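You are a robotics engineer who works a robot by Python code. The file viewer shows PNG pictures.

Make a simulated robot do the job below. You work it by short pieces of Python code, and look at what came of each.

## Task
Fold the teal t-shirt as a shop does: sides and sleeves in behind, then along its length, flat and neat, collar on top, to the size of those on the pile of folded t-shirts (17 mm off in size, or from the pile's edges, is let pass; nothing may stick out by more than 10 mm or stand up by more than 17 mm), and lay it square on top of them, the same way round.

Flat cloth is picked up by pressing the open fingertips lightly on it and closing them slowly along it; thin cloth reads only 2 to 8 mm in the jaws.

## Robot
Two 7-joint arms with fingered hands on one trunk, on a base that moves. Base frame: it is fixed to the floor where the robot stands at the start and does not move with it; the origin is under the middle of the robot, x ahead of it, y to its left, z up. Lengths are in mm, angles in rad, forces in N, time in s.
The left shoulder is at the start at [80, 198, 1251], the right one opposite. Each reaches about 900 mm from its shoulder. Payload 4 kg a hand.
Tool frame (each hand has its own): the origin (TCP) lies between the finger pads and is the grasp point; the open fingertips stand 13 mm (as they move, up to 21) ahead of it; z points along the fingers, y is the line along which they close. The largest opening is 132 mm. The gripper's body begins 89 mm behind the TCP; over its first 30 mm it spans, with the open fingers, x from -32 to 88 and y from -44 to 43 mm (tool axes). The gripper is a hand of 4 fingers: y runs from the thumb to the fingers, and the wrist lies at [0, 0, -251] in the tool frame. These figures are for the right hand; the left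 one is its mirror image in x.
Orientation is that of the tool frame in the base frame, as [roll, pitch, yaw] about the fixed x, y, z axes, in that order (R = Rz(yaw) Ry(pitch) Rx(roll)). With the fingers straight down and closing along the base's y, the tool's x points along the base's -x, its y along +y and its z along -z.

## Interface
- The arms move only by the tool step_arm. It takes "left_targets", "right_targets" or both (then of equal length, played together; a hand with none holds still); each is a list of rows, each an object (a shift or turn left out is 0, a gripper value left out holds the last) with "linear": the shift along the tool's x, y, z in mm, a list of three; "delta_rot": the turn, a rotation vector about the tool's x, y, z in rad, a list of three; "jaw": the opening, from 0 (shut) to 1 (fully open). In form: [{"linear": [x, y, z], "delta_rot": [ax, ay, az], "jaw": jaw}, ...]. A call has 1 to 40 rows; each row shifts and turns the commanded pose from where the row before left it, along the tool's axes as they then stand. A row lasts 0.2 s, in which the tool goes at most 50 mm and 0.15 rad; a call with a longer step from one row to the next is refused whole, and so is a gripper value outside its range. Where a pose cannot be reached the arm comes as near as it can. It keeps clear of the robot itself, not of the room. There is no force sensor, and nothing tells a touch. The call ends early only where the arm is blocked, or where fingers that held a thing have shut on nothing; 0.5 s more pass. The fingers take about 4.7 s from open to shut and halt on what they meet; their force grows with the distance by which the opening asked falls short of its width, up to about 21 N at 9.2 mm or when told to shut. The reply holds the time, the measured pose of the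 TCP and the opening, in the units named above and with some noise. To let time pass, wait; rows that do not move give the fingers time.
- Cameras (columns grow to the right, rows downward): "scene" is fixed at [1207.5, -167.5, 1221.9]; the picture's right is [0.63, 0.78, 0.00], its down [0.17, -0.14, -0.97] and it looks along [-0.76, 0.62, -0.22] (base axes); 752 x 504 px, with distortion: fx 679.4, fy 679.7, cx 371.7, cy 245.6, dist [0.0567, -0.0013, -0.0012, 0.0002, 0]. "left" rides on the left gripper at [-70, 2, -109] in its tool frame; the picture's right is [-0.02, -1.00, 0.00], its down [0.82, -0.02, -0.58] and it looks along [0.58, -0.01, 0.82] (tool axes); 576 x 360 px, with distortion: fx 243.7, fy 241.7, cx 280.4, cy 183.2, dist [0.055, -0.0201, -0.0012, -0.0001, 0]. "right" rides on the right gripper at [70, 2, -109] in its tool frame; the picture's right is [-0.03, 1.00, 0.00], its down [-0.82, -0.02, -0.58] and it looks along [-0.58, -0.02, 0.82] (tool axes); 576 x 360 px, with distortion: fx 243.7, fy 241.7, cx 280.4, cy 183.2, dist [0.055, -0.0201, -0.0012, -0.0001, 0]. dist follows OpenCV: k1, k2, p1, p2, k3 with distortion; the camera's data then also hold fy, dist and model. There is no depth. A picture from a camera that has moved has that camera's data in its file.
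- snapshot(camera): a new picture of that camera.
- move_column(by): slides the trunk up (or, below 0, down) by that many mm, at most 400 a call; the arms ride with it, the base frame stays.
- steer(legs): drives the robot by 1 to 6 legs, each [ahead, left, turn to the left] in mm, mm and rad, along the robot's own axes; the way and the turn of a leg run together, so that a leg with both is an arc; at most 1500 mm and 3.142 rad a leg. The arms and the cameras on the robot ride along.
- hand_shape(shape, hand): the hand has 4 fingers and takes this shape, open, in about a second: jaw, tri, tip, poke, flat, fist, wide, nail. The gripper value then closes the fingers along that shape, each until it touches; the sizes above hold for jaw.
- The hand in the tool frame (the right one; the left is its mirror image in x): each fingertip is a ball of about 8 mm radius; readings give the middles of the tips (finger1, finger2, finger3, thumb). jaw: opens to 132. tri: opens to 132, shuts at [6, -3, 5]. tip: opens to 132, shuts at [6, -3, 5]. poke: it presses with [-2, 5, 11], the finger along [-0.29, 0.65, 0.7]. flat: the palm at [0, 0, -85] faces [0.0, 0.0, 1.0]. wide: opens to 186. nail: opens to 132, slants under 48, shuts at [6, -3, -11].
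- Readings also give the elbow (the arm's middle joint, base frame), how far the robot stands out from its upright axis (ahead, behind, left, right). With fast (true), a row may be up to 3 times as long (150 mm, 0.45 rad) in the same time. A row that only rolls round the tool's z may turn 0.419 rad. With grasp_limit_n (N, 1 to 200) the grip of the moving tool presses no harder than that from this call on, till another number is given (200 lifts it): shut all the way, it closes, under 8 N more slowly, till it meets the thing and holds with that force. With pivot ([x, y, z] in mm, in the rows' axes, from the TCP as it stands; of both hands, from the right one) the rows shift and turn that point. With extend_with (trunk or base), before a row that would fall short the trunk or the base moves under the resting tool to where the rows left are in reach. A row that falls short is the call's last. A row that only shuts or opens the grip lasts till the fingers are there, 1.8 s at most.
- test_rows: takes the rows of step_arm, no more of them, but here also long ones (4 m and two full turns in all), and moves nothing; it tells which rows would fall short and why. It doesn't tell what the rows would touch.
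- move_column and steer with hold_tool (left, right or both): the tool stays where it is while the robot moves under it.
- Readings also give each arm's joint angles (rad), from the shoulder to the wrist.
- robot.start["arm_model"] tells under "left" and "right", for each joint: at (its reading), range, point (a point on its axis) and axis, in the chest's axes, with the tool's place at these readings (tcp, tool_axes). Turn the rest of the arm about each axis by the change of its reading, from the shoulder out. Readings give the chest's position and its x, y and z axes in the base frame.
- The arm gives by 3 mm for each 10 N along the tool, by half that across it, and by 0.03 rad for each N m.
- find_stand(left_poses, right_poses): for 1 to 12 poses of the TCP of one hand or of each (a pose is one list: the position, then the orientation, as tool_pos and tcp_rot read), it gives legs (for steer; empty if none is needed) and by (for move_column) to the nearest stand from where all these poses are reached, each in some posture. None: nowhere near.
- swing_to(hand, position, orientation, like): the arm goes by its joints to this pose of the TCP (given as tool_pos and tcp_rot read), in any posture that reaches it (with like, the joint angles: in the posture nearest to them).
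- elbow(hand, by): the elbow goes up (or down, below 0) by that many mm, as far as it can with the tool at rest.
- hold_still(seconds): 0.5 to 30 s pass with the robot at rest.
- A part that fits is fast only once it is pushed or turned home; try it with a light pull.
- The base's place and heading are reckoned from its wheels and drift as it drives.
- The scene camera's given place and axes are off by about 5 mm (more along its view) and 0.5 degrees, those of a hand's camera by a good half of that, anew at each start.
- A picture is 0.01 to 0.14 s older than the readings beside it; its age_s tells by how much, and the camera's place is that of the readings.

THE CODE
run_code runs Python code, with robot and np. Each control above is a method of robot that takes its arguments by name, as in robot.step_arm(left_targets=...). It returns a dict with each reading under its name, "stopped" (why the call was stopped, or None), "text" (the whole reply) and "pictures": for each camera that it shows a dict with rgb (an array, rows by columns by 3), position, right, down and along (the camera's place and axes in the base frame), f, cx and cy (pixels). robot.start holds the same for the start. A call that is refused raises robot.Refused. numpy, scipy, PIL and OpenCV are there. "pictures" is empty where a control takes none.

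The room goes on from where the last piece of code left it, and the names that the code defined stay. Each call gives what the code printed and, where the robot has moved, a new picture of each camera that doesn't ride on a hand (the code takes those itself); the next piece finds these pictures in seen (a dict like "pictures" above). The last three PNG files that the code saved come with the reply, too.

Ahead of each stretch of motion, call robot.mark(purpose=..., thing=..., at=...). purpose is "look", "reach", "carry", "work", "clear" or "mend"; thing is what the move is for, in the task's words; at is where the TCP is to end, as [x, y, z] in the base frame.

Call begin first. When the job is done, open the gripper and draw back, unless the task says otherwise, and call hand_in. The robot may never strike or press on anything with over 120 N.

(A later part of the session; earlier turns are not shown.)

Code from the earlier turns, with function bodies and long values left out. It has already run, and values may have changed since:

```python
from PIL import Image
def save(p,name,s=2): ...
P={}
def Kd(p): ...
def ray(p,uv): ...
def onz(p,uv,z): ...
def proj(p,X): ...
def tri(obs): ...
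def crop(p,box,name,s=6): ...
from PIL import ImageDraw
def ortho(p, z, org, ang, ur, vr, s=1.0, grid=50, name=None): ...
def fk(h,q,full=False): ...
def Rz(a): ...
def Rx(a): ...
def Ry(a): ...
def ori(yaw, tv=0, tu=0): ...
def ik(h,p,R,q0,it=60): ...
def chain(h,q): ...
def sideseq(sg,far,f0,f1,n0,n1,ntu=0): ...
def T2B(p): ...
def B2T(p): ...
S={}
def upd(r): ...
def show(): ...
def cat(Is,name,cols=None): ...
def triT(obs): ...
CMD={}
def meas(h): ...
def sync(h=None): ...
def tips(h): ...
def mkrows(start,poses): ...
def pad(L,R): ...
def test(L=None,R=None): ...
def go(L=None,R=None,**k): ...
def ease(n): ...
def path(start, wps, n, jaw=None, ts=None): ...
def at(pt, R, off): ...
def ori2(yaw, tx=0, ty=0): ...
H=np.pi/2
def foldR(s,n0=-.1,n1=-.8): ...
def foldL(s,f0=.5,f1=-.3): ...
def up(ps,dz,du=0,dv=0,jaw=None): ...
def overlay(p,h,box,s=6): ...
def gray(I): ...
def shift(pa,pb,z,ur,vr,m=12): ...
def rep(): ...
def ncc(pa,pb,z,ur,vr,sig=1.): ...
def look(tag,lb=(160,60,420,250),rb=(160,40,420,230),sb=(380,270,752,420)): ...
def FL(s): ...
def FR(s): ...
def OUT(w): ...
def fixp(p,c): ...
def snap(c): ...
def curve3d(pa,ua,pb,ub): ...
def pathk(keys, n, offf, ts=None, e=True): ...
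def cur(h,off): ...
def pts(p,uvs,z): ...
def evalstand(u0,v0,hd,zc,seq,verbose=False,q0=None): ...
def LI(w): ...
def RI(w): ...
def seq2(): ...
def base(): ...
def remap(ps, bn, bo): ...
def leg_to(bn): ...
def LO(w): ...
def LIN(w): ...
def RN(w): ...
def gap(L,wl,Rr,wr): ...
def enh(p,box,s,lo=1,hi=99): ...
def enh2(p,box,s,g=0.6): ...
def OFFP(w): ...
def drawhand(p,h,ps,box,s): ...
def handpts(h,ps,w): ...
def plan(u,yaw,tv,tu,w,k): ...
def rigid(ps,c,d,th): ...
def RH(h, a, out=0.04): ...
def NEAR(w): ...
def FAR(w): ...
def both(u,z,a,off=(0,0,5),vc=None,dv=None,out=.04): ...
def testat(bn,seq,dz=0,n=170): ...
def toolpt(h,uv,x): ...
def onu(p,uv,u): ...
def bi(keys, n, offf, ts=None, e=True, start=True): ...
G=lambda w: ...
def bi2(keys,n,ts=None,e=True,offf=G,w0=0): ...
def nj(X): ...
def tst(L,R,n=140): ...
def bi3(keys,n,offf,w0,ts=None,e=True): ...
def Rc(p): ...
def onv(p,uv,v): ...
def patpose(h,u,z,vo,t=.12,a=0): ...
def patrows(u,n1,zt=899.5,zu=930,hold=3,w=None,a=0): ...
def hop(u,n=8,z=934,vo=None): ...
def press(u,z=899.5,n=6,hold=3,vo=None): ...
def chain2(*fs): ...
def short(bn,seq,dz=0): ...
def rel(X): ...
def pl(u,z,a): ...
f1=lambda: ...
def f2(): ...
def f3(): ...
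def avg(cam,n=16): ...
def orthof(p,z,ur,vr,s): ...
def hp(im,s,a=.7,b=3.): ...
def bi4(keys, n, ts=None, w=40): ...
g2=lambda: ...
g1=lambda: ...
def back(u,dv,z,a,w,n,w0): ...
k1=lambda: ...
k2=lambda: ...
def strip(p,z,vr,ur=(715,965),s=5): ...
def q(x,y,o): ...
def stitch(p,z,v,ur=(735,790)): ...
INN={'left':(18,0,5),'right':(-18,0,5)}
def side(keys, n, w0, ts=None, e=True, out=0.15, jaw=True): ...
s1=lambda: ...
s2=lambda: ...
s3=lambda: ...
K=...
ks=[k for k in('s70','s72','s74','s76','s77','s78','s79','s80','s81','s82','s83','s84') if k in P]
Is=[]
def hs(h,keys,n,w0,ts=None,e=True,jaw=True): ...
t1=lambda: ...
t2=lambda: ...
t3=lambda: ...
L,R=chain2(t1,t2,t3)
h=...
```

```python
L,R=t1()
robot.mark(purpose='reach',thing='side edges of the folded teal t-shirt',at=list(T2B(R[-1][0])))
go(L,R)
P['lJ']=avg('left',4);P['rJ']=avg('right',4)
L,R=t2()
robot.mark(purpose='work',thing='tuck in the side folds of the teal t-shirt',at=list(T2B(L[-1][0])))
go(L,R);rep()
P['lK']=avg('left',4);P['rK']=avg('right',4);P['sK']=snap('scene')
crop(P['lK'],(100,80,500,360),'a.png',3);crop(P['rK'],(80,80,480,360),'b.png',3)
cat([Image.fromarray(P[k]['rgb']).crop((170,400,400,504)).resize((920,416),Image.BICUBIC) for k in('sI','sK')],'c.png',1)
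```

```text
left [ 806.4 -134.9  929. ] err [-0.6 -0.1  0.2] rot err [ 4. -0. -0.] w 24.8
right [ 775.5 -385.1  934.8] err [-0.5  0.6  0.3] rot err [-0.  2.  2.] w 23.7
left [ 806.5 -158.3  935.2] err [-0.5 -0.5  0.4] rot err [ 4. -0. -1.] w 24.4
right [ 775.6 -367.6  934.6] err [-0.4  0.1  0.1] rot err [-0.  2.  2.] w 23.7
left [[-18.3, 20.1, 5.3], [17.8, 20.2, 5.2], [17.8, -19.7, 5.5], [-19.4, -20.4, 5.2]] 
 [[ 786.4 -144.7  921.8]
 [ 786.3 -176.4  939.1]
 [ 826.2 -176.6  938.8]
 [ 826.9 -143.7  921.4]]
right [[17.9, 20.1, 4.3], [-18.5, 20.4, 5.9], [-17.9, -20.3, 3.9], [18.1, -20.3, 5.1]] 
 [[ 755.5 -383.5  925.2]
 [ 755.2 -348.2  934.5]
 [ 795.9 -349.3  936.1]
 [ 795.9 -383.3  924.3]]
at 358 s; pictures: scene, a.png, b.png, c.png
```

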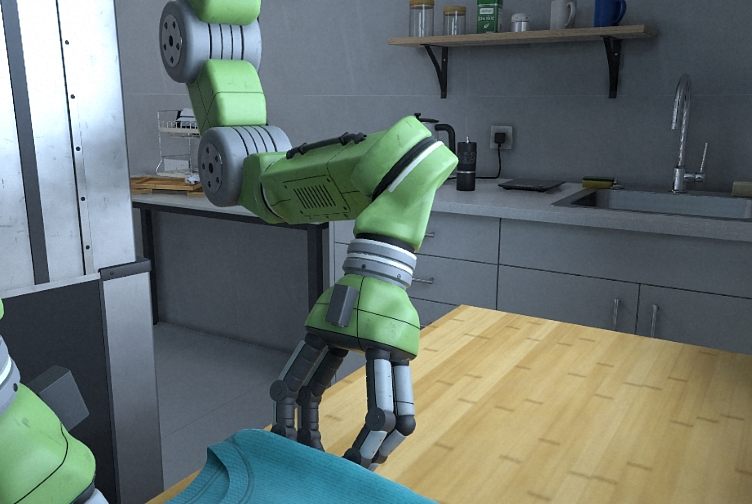

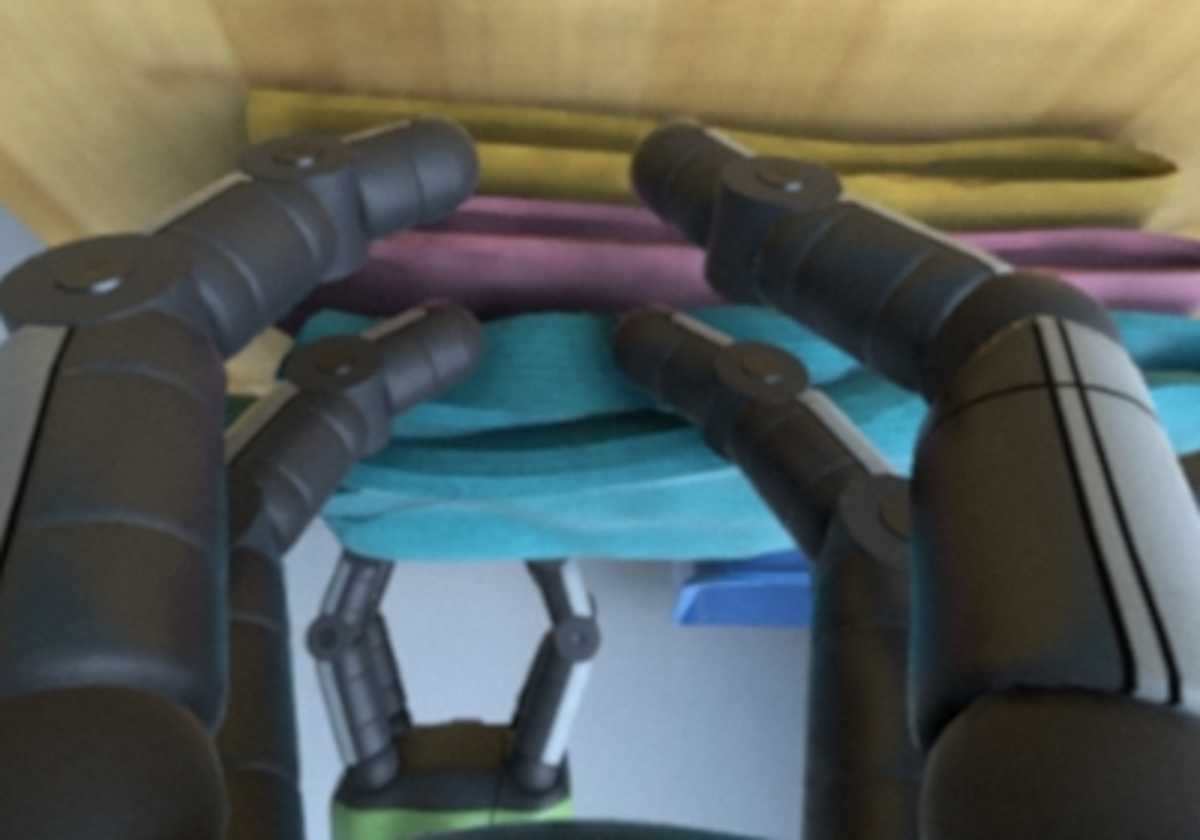

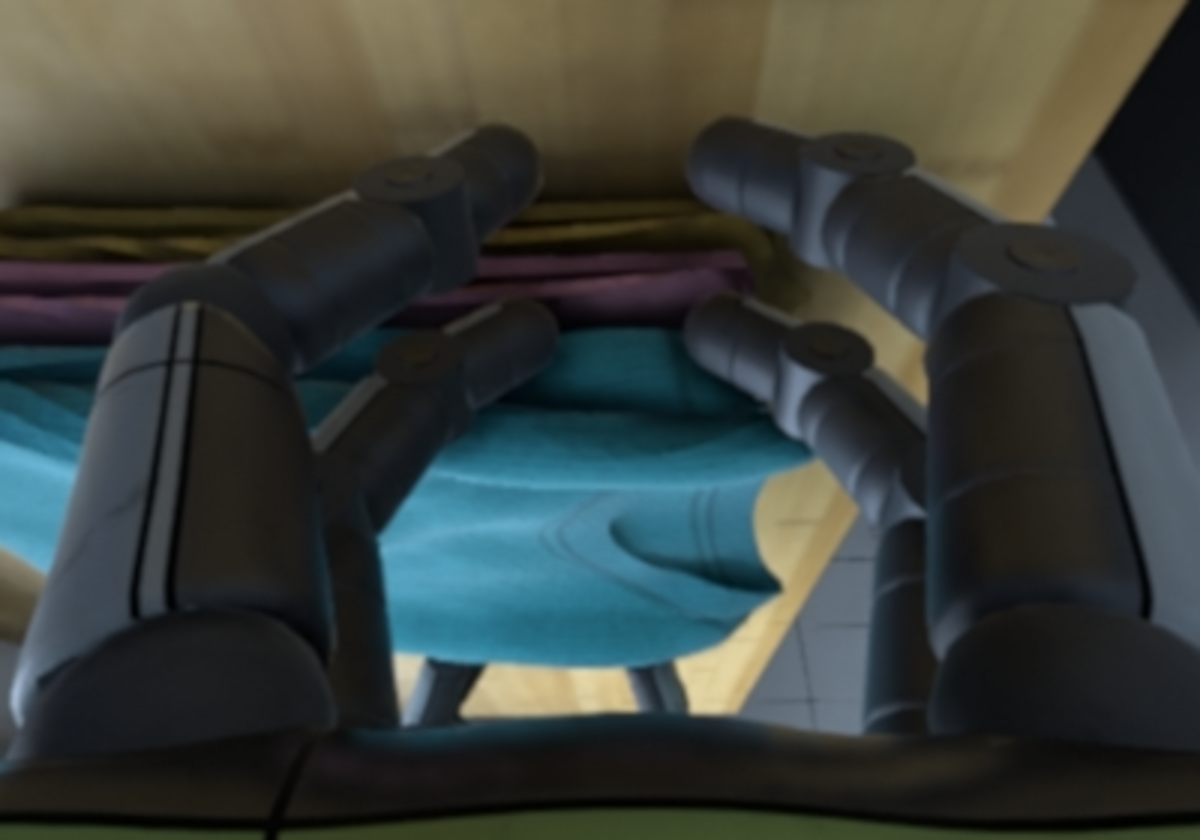

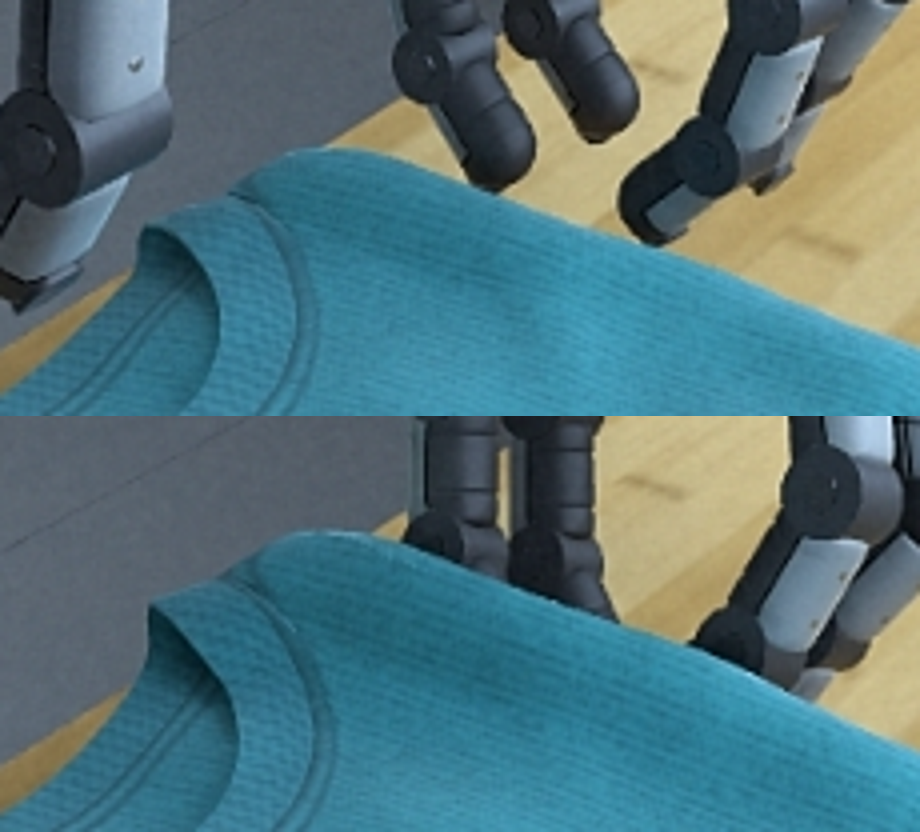

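```python
t4=lambda:(hs('left',[(807,-156,941,24,.5),(802,-152,975,40,.3),(790,-200,1035,85,-.02)],17,24,[0,.3,.55,1],False),hs('right',[(776,-364,937,24,.3),(780,-367,975,40,.2),(790,-322,1035,85,-.02)],17,24,[0,.3,.55,1],False))
L,R=t4()
if tst(L,R):
    robot.mark(purpose='clear',thing='folded teal t-shirt',at=list(T2B(L[-1][0])))
    go(L,R)
    P['lL']=avg('left',12);P['rL']=avg('right',12);P['sL']=snap('scene')
    crop(P['lL'],(100,30,500,330),'b.png',3);crop(P['rL'],(60,30,460,330),'c.png',3)
    cat([strip(P['lD'],940,(-200,-150)),strip(P['lL'],940,(-200,-150)),strip(P['rD'],940,(-370,-320)),strip(P['rL'],940,(-370,-320)),strip(P['rL'],940,(-200,-150)),strip(P['lL'],940,(-380,-330))],'a.png');print(B2T(P['lL']['position']),B2T(P['rL']['position']))
```

```text
every row is in reach
left [ 789.8 -182.6 1041.1] err [-0.2 -0.4  0.7] rot err [ 1. -4. -1.] w 82.1
right [ 790.1 -338.8 1040.6] err [0.1 1.1 0.2] rot err [ 1. -4. -1.] w 82.9
[ 786.6 -114.8 1152. ] [ 790.5 -405.9 1150.9]
at 362 s; pictures: scene, b.png, c.png, a.png
```

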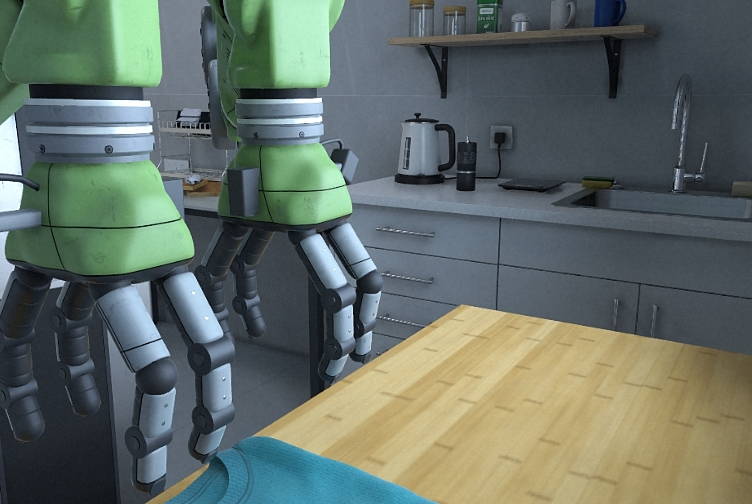

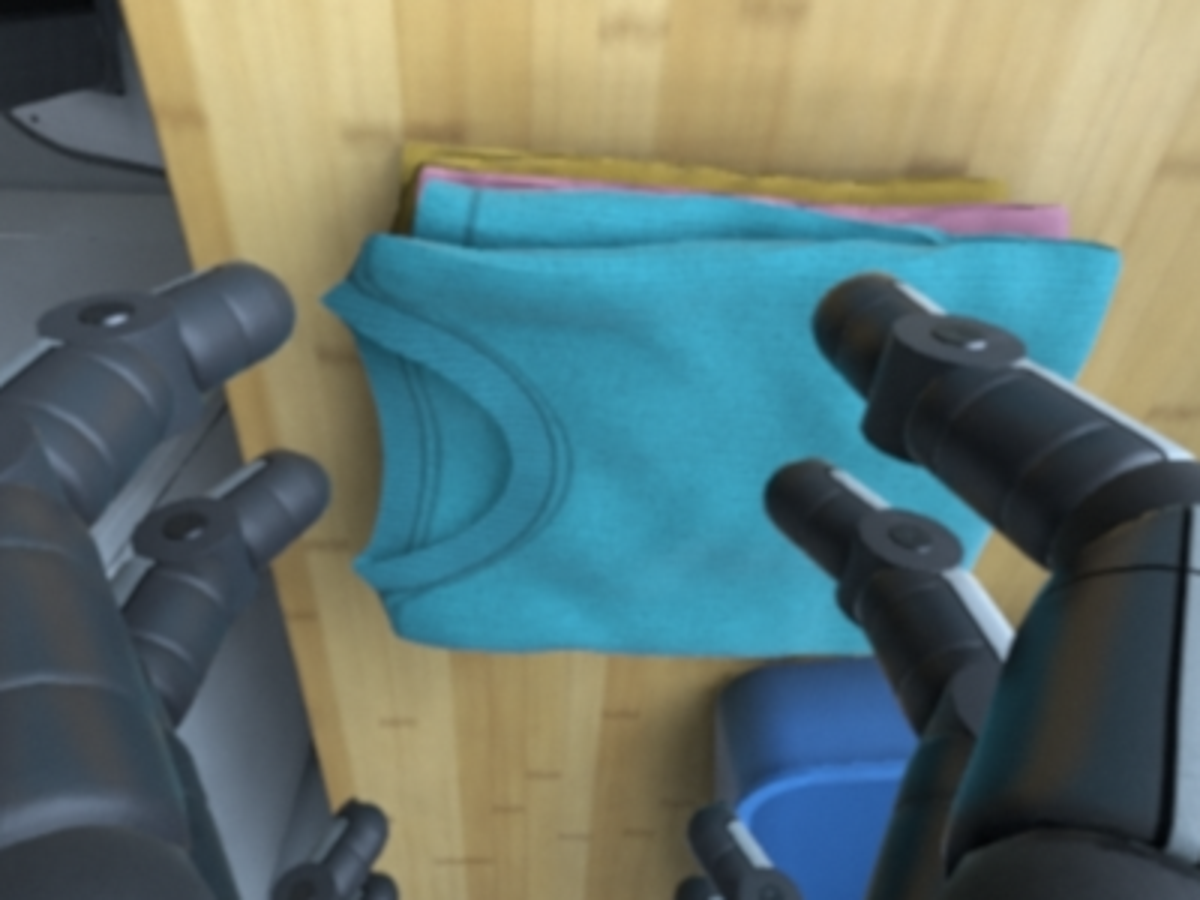

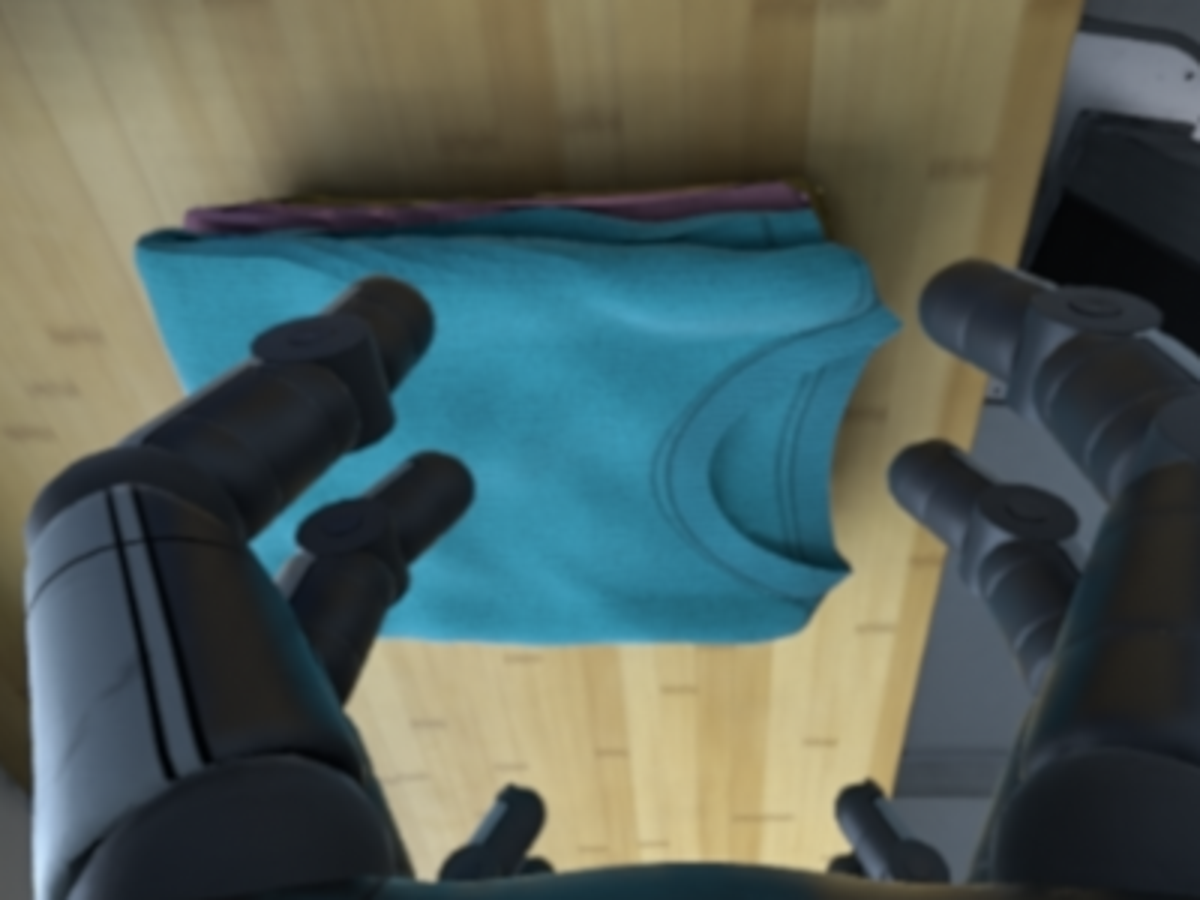

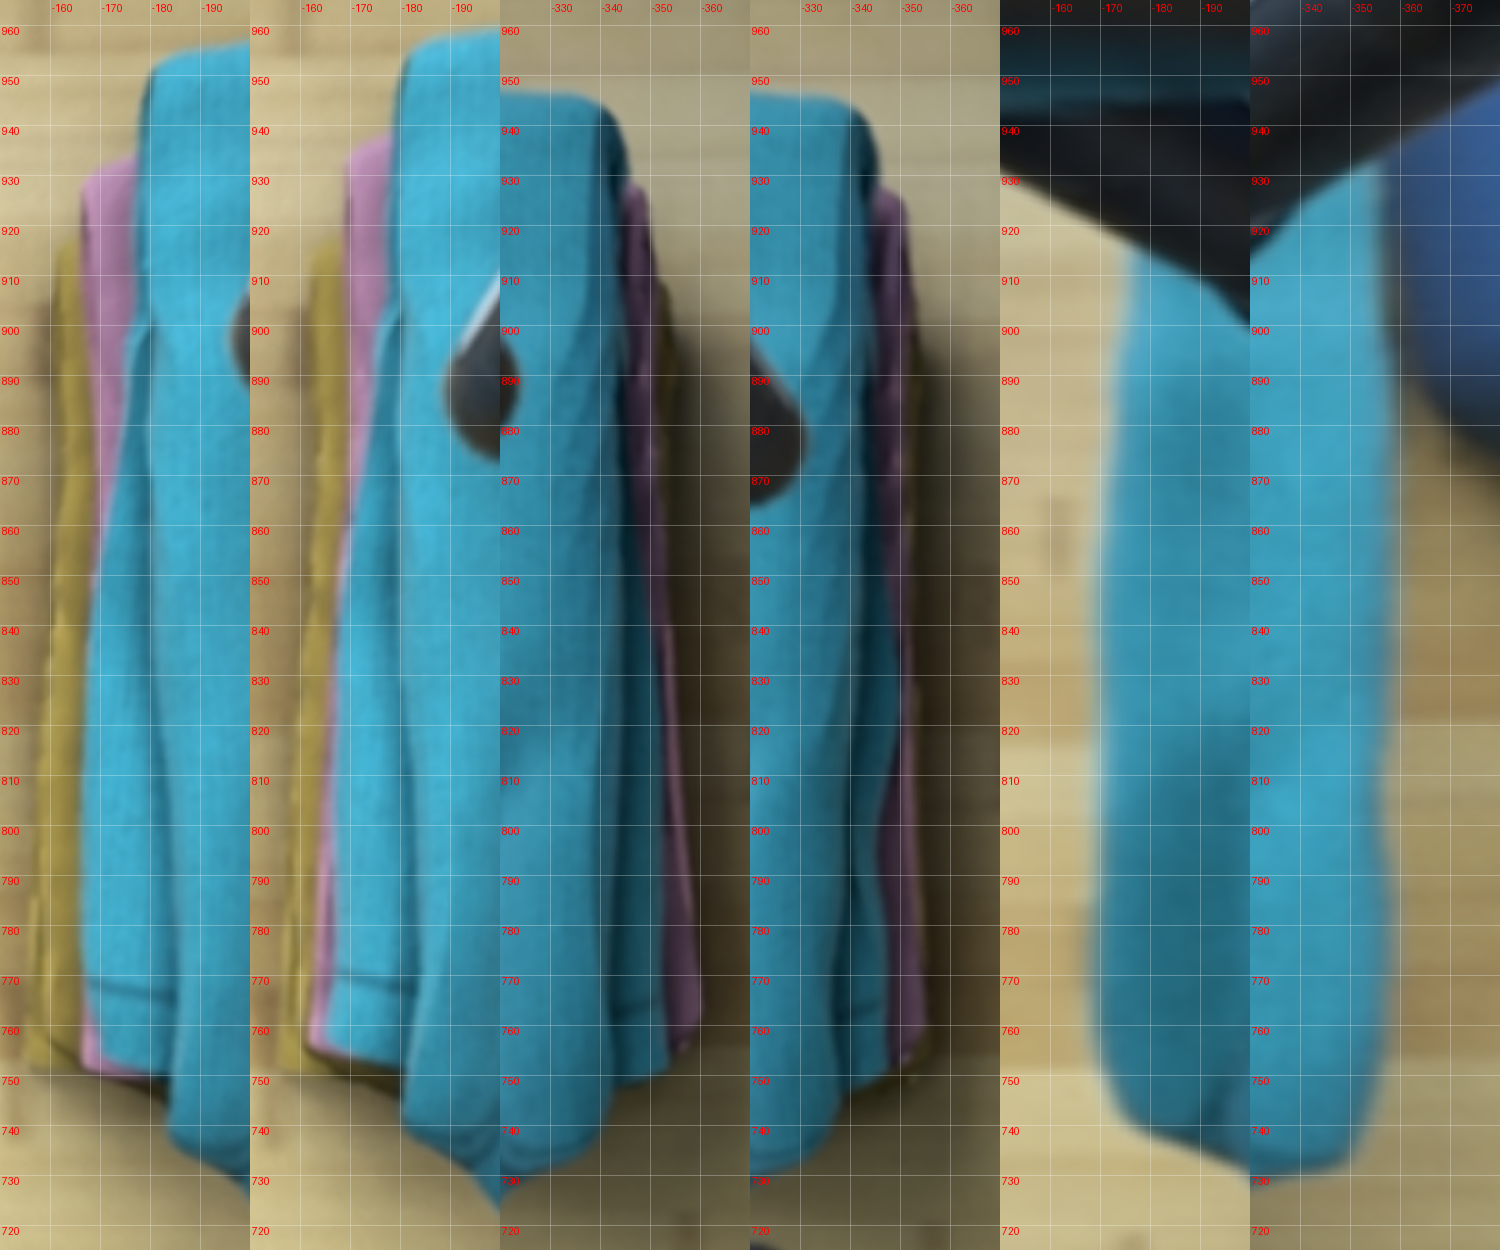

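```python
def tryp(pt,Rm,off,w=26,n=14):
    K=[(cur('left',off),CMD['left'][1],85),(pt,Rm,w)]
    L=pathk(K,n,lambda w:off);t=robot.test_rows(**pad(L,None))['text'];return t[:260].replace('\n',' | ')
for a in(-.5,-.7,-.9):
    for o in(0.05,.35):
        print('front',a,o,tryp((738,-186,939),ori(-3*H,o,a),(18,21,5)))
for yaw in(-2*H,-4*H):
    for tv in(.7,1.0):
        Rm=ori(yaw,tv,0);print('side',round(yaw/H),tv,'x',np.round(Rm[:,0],2),'y',np.round(Rm[:,1],2),tryp((725,-180,950),Rm,(0,0,5),n=18))
print(S['left_joints'] if 'left_joints' in S else [k for k in S])
```

```text
front -0.5 0.05 every row is in reach | left fingertips at the last pose, as now bent (base frame): [[722.0, 95.0, 924.0], [735.0, 61.0, 925.0], [816.0, 93.0, 974.0], [804.0, 128.0, 972.0]]
front -0.5 0.35 every row is in reach | left fingertips at the last pose, as now bent (base frame): [[724.0, 89.0, 914.0], [736.0, 57.0, 926.0], [813.0, 102.0, 972.0], [801.0, 135.0, 959.0]]
front -0.7 0.05 every row is in reach | left fingertips at the last pose, as now bent (base frame): [[725.0, 96.0, 919.0], [738.0, 62.0, 920.0], [808.0, 91.0, 985.0], [796.0, 126.0, 984.0]]
front -0.7 0.35 every row is in reach | left fingertips at the last pose, as now bent (base frame): [[728.0, 89.0, 910.0], [740.0, 57.0, 922.0], [804.0, 103.0, 983.0], [792.0, 136.0, 970.0]]
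front -0.9 0.05 every row is in reach | left fingertips at the last pose, as now bent (base frame): [[729.0, 97.0, 915.0], [742.0, 63.0, 916.0], [799.0, 88.0, 995.0], [786.0, 123.0, 993.0]]
front -0.9 0.35 every row is in reach | left fingertips at the last pose, as now bent (base frame): [[732.0, 89.0, 906.0], [744.0, 57.0, 918.0], [793.0, 103.0, 992.0], [781.0, 136.0, 979.0]]
side -2 0.7 x [ 1.  0. -0.] y [ 0.  -0.8  0.6] every row is in reach | left fingertips at the last pose, as now bent (base frame): [[739.0, 30.0, 983.0], [773.0, 41.0, 982.0], [748.0, 114.0, 918.0], [713.0, 101.0, 918.0]]
side -2 1.0 x [ 1.  0. -0.] y [ 0.  -0.5  0.8] every row is in reach | left fingertips at the last pose, as now bent (base frame): [[736.0, 40.0, 993.0], [770.0, 52.0, 992.0], [751.0, 103.0, 909.0], [717.0, 91.0, 909.0]]
side -4 0.7 x [-1. -0.  0.] y [-0.   0.8 -0.6] left hand would fall short: row 14, 15, 16, 17, 18 (row 14: joint 7 at its end (1 is at the shoulder); short by 6.0 mm and 0.087 rad; another posture of the arm reaches the last pose; with extend_with the robot looks for a place from which the rows are in reac
side -4 1.0 x [-1. -0.  0.] y [-0.   0.5 -0.8] left hand would fall short: row 12, 13, 14, 15, 16, 17, 18 (row 12: joint 7 at its end (1 is at the shoulder); short by 7.0 mm and 0.105 rad; another posture of the arm reaches the last pose; with extend_with the robot looks for a place from which the rows are
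['stopped', 't', 'left_tool_pos', 'left_tcp_rot', 'left_width', 'left_shape', 'left_fingertips', 'left_joint angles', 'left_elbow', 'right_tool_pos', 'right_tcp_rot', 'right_width', 'right_shape', 'right_fingertips', 'right_joint angles', 'right_elbow', 'trunk travel left (down, up)', 'robot x, y, heading', 'stands out', 'chest position', 'chest axes', 'taken', "left joints allow a turn about the tool's z of", "right joints allow a turn about the tool's z of", 'stopped in row 5 (right hand)', 'stopped in leg 1']
at 362 s; pictures: scene
```

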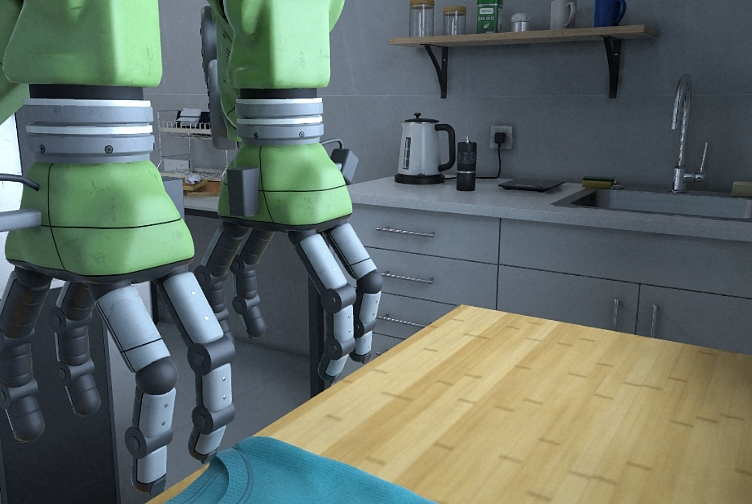

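```python
RP=Rz(-.25)@ori(-3*H,.05,-.7)
LOW=lambda w:(18,w/2+8,5)
def lp(keys,n,w0,ts=None,e=True,jaw=True):
    K=[(cur('left',LOW(w0)),CMD['left'][1],w0)]+[(k[:3],k[4] if len(k)>4 else RP,k[3]) for k in keys]
    X=pathk(K,n,LOW,ts,e);return X if jaw else nj(X)
def chainL(*fs):
    keep=CMD['left'];X=[]
    for f in fs:a=f();X+=a;CMD['left']=a[-1][:2]
    CMD['left']=keep;return X
Rmid=Rz(-.17)@ori(-3*H,.03,-.48)
p1=lambda:lp([(752,-155,985,52,Rmid),(757,-151,938,38)],13,85,[0,.6,1])
p2=lambda:lp([(757,-174,940,38)],6,38,jaw=False)
p3=lambda:lp([(754,-158,940,38),(726,-163,939.5,38),(722,-181,939.5,38)],10,38,[0,.3,.7,1],jaw=False)
p4=lambda:lp([(739,-186.5,939.5,38)],5,38,jaw=False)
X=chainL(p1,p2,p3,p4);tst(X,None)
for i in(12,18,33):
    Q,rr=handpts('left',X[i][:2],38);m=Q[:,2]-rr<960
    print(i,'lowest',(Q[:,2]-rr).min().round(1));print(np.round(np.c_[Q[m],rr[m]]).astype(int).tolist())
print('upper inner tip',X[33][0]+RP@np.array([18,-27,5]))
```

```text
every row is in reach
12 lowest 926.2
[[766, -116, 936, 10], [760, -115, 937, 10], [754, -113, 938, 10], [748, -111, 939, 10], [742, -110, 940, 10], [742, -110, 940, 10], [735, -108, 943, 10], [728, -106, 946, 10], [722, -104, 950, 10], [715, -102, 953, 10], [715, -102, 953, 10], [712, -101, 966, 10], [757, -151, 938, 10], [751, -149, 939, 10], [745, -148, 940, 10], [739, -146, 941, 10], [733, -145, 942, 10], [733, -145, 942, 10], [726, -143, 945, 10], [719, -141, 948, 10], [713, -139, 952, 10], [706, -137, 955, 10], [706, -137, 955, 10], [703, -136, 968, 10]]
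18 lowest 928.2
[[766, -139, 938, 10], [760, -138, 939, 10], [754, -136, 940, 10], [748, -134, 941, 10], [742, -133, 942, 10], [742, -133, 942, 10], [735, -131, 945, 10], [728, -129, 948, 10], [722, -127, 952, 10], [715, -125, 955, 10], [715, -125, 955, 10], [712, -124, 968, 10], [757, -174, 940, 10], [751, -172, 941, 10], [745, -171, 942, 10], [739, -169, 943, 10], [733, -168, 944, 10], [733, -168, 944, 10], [726, -166, 947, 10], [719, -164, 950, 10], [713, -162, 954, 10], [706, -160, 957, 10], [706, -160, 957, 10], [703, -159, 970, 10]]
33 lowest 927.7
[[748, -152, 938, 10], [742, -150, 939, 10], [736, -148, 940, 10], [730, -147, 941, 10], [724, -145, 941, 10], [724, -145, 941, 10], [717, -143, 945, 10], [710, -142, 948, 10], [704, -140, 951, 10], [697, -138, 955, 10], [697, -138, 955, 10], [694, -136, 967, 10], [739, -186, 940, 10], [733, -185, 940, 10], [727, -183, 941, 10], [721, -182, 942, 10], [715, -180, 943, 10], [715, -180, 943, 10], [708, -178, 947, 10], [701, -176, 950, 10], [695, -174, 953, 10], [688, -173, 956, 10], [688, -173, 956, 10], [685, -171, 969, 10]]
upper inner tip [ 779.4 -195.   974.2]
at 362 s; pictures: scene
```

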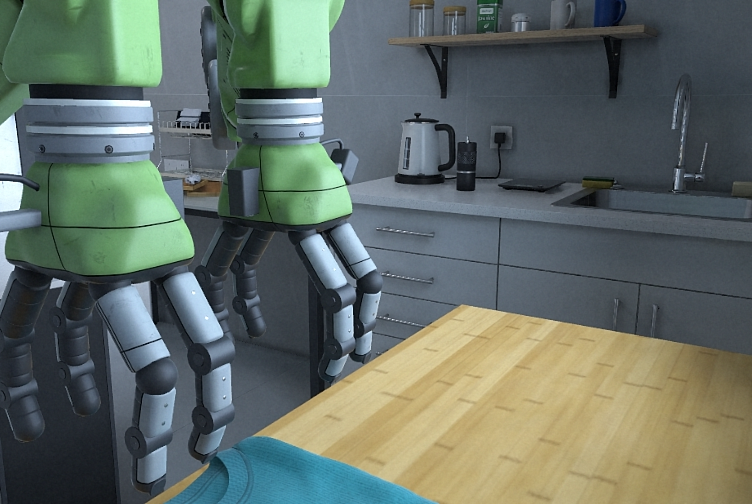

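```python
L=p1()
robot.mark(purpose='reach',thing='left shoulder corner of the teal t-shirt',at=list(T2B(L[-1][0])))
go(L,None);print(tips('left'))
P['lM']=avg('left',6);P['sM']=snap('scene');P['rM']=avg('right',4)
crop(P['lM'],(120,100,480,340),'a.png',4);crop(P['sM'],(130,370,390,504),'b.png',5);print(B2T(P['lM']['position']))
```

```text
left [ 779.2 -137.1  959.2] err [ 0.6 -0.2  0.9] rot err [-1.  6. -1.] w 36.6
[[ 765.5 -116.6  936.6]
 [ 757.7 -151.6  939.2]
 [ 798.1 -160.3  972.4]
 [ 807.9 -124.8  970.5]]
[ 728.   -47.4 1037.6]
at 365 s; pictures: scene, a.png, b.png
```

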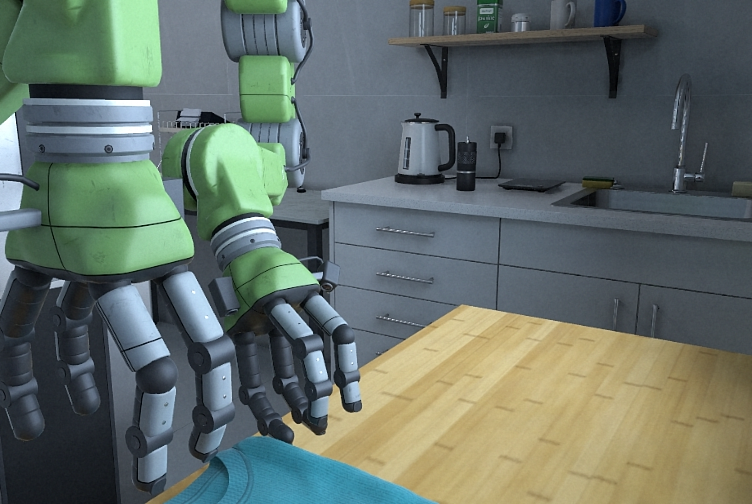

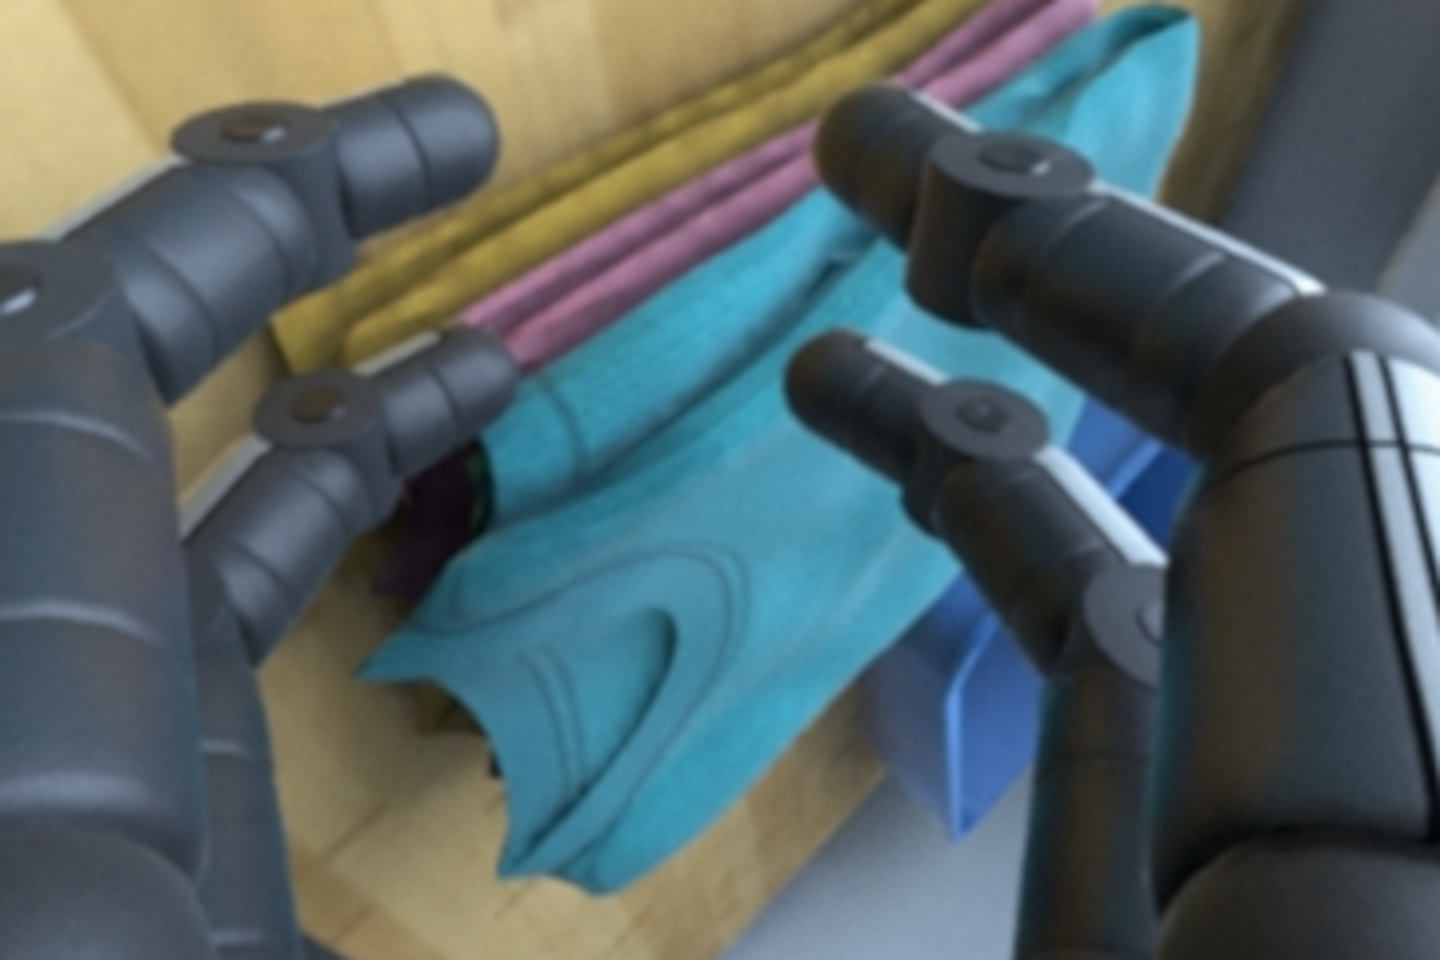

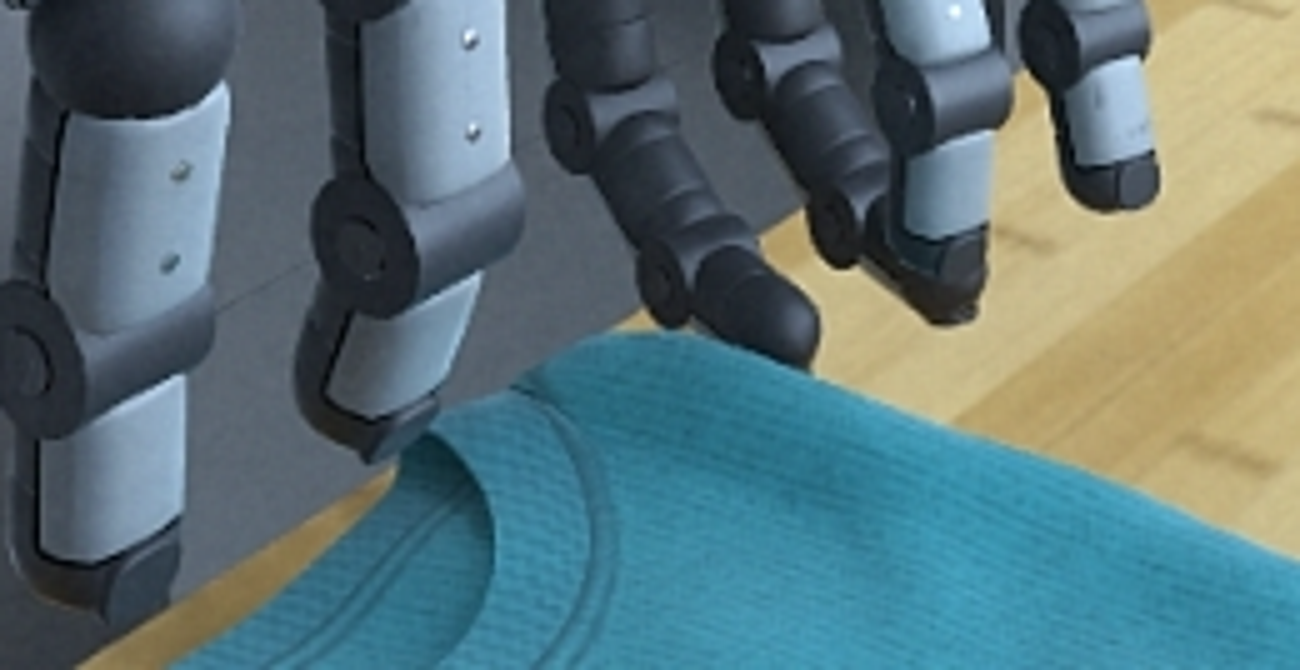

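```python
a,b=P['lM'],P['lL']
for n,x,y in[('shoulder corner',(455,562),(372,236)),('collar tip',(357,672),(322,298)),('seam end',(408,627),(348,281)),('stitch outer',(538,374),(476,188)),('stitch inner',(582,470),(470,236)),('hem edge outer',(488,450),(420,186))]:
    print(n,triT([(a,(120+x[0]/4,100+x[1]/4)),(b,(100+y[0]/3,30+y[1]/3))]))
print('scene',triT([(P['sM'],(130+520/5,370+386/5)),(b,(100+348/3,30+281/3))]))
```

```text
shoulder corner (array([ 742.2, -179. ,  947.2]), [0.3, 0.3])
collar tip (array([ 721.7, -202. ,  936.9]), [0.6, 0.6])
seam end (array([ 731.8, -194.7,  941. ]), [0.1, 0.1])
stitch outer (array([ 770.5, -168.4,  934. ]), [0.6, 0.6])
stitch inner (array([ 768.3, -178.6,  947.4]), [0.8, 0.8])
hem edge outer (array([ 755.5, -166.4,  942.5]), [0.1, 0.1])
scene (array([ 731.6, -194.4,  943.2]), [1.0, 1.0])
at 365 s; pictures: none, as the robot has not moved
```

```python
p2=lambda:lp([(758,-173.5,939.5,38)],6,38,jaw=False)
p3=lambda:lp([(755,-158,939.5,38),(729,-162,939,38),(723,-178,939,38)],10,38,[0,.3,.72,1],jaw=False)
p4=lambda:lp([(739.5,-184.5,939.2,38)],5,38,jaw=False)
L=p2()
robot.mark(purpose='work',thing='tuck in the hem corner of the teal t-shirt',at=list(T2B(L[-1][0])))
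go(L,None)
P['lN']=snap('left');P['sN']=snap('scene')
L=chainL(p3,p4)
robot.mark(purpose='reach',thing='left shoulder corner of the teal t-shirt',at=list(T2B(L[-1][0])))
go(L,None);print(tips('left'))
P['lO']=avg('left',6);P['sO']=snap('scene');P['rO']=avg('right',4)
crop(P['lN'],(120,100,480,340),'c.png',3);crop(P['lO'],(120,100,480,340),'a.png',4);crop(P['sO'],(130,370,390,504),'b.png',5)
```

```text
left [ 779.6 -159.5  960.4] err [ 0.  -0.2  0.6] rot err [-1.  6. -1.] w 36.6
left [ 761.4 -170.5  960.1] err [ 0.3 -0.1  0.6] rot err [-0.  8. -2.] w 36.6
[[ 747.7 -150.   937.6]
 [ 739.9 -184.9  940.1]
 [ 780.3 -193.7  973.2]
 [ 790.2 -158.2  971.4]]
at 370 s; pictures: scene, c.png, a.png, b.png
```

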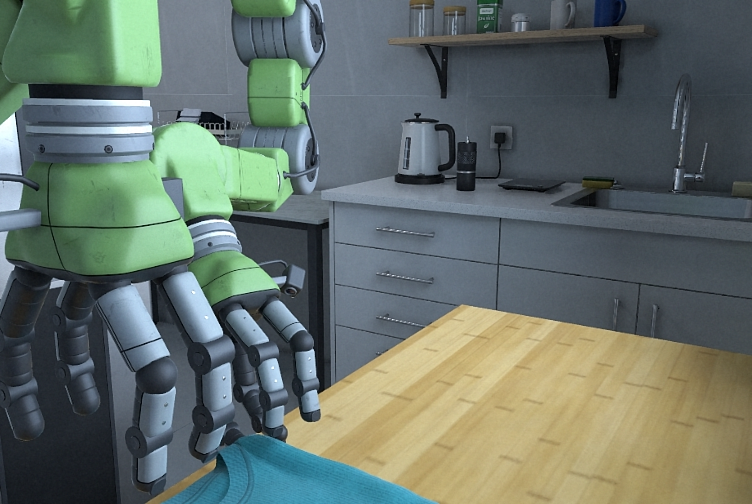

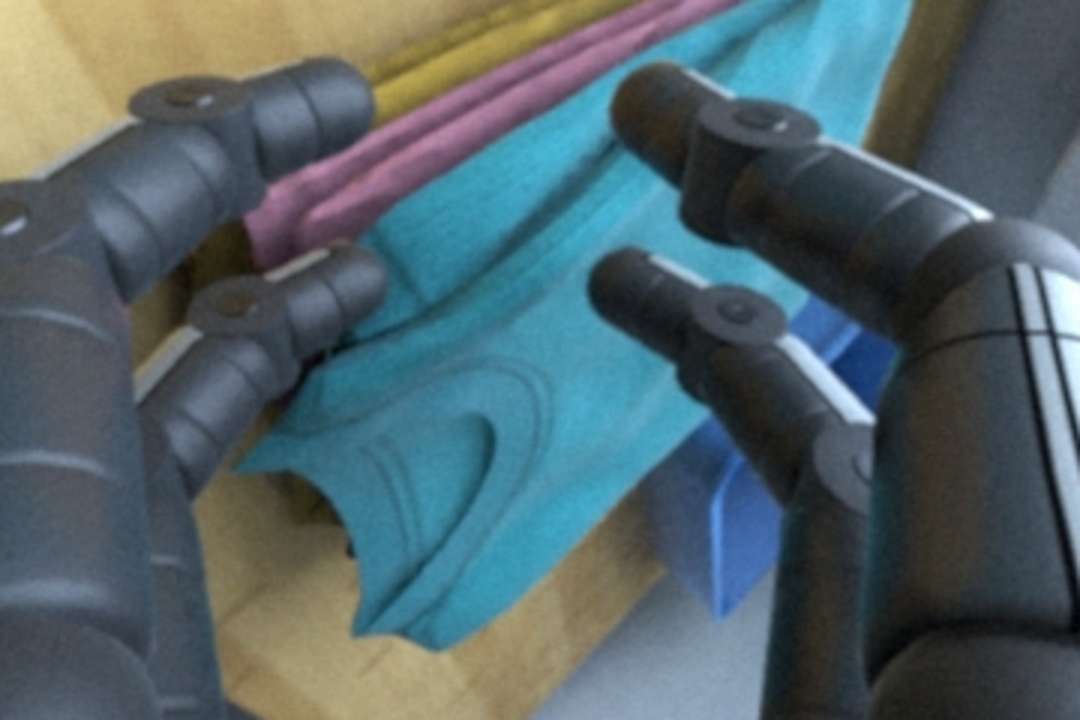

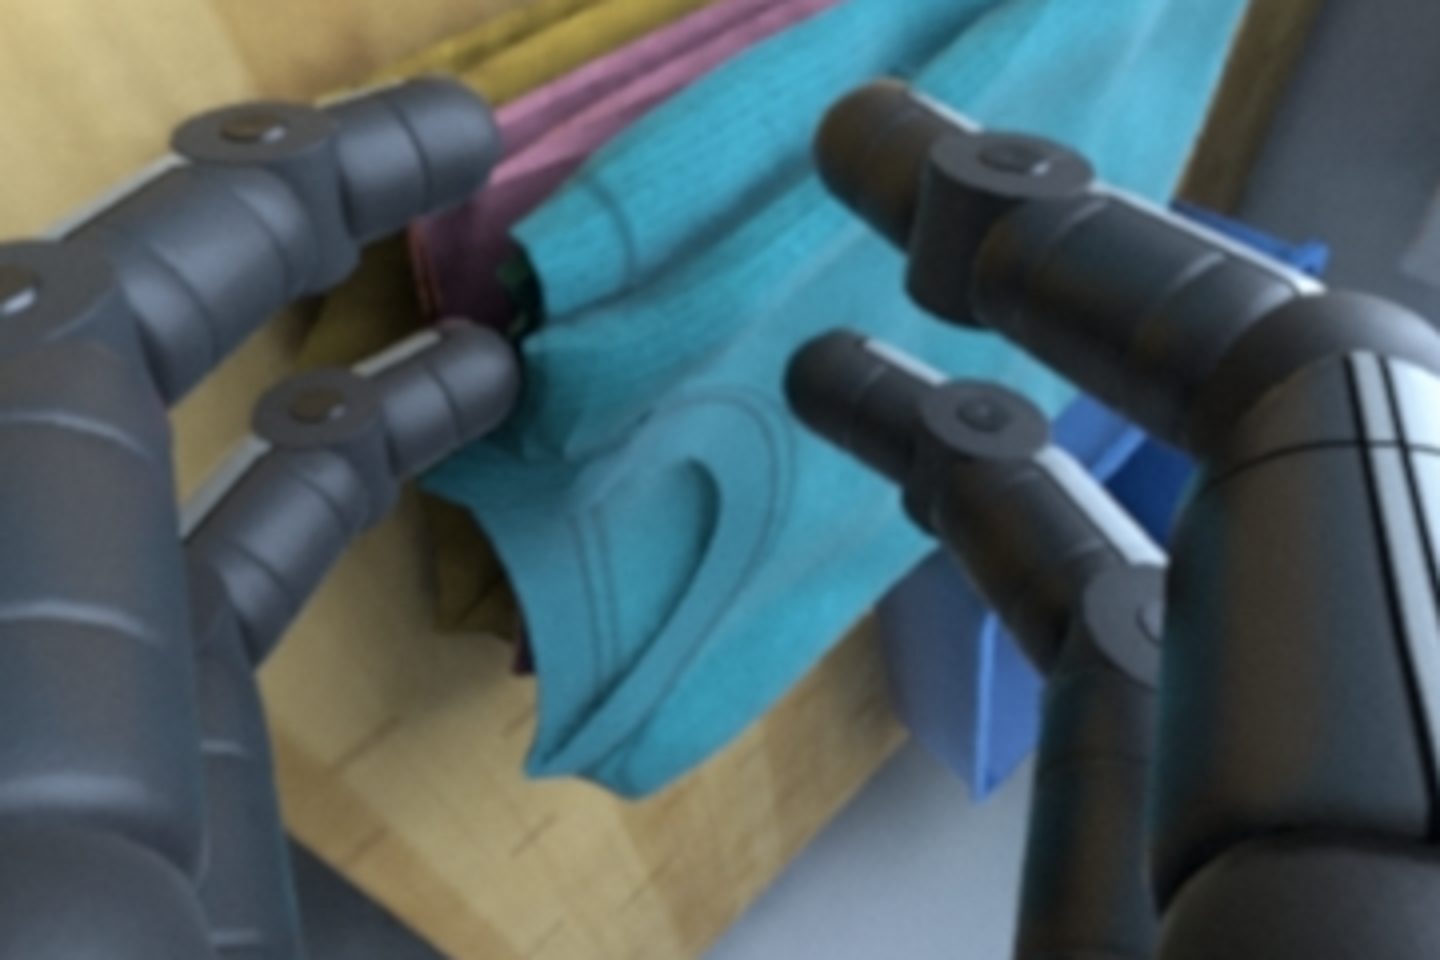

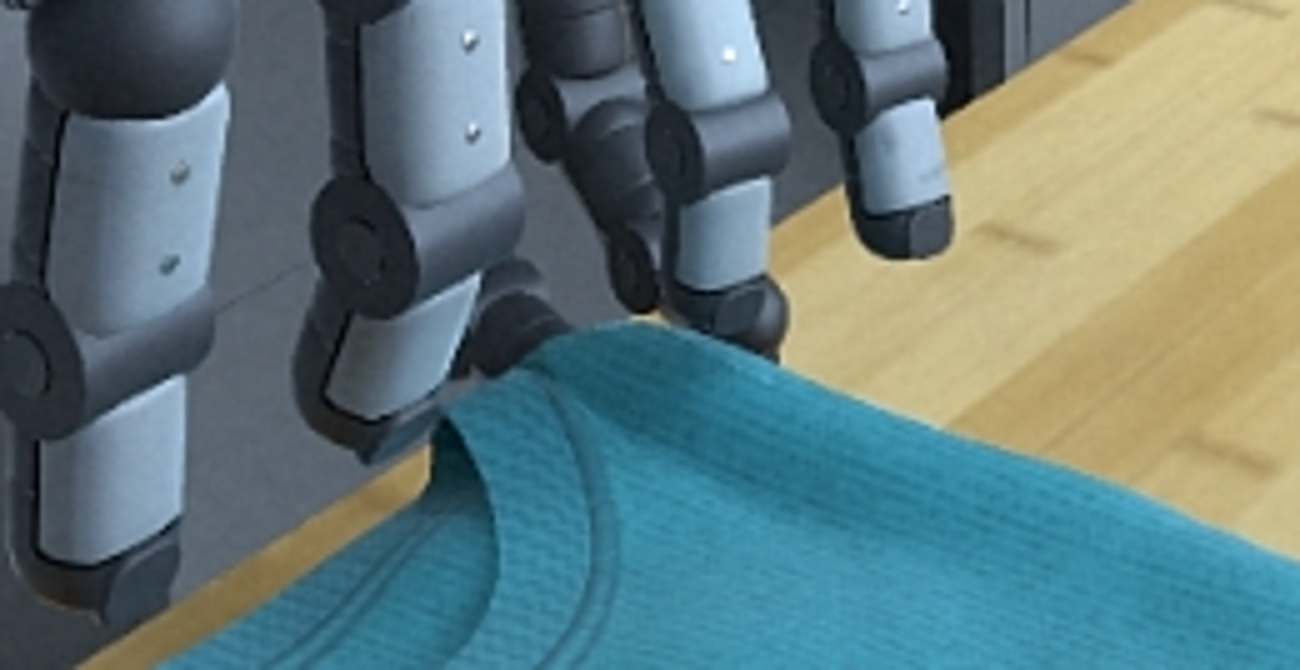

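```python
L=lp([(725,-174,938.5,38)],5,38,jaw=False)
robot.mark(purpose='mend',thing='left shoulder corner of the teal t-shirt',at=list(T2B(L[-1][0])))
go(L,None);print(tips('left'))
P['lP']=avg('left',8);P['sP']=snap('scene');P['rP']=avg('right',4)
crop(P['lP'],(180,110,400,290),'a.png',6);crop(P['sP'],(130,370,390,504),'b.png',5);print(B2T(P['lP']['position']))
```

```text
left [ 747.  -160.2  959.9] err [ 0.4 -0.3  1.1] rot err [-1.  6. -1.] w 36.6
[[ 733.3 -139.7  937.3]
 [ 725.5 -174.7  939.9]
 [ 765.9 -183.4  973.1]
 [ 775.8 -147.9  971.2]]
[ 695.9  -70.3 1038.3]
at 371 s; pictures: scene, a.png, b.png
```

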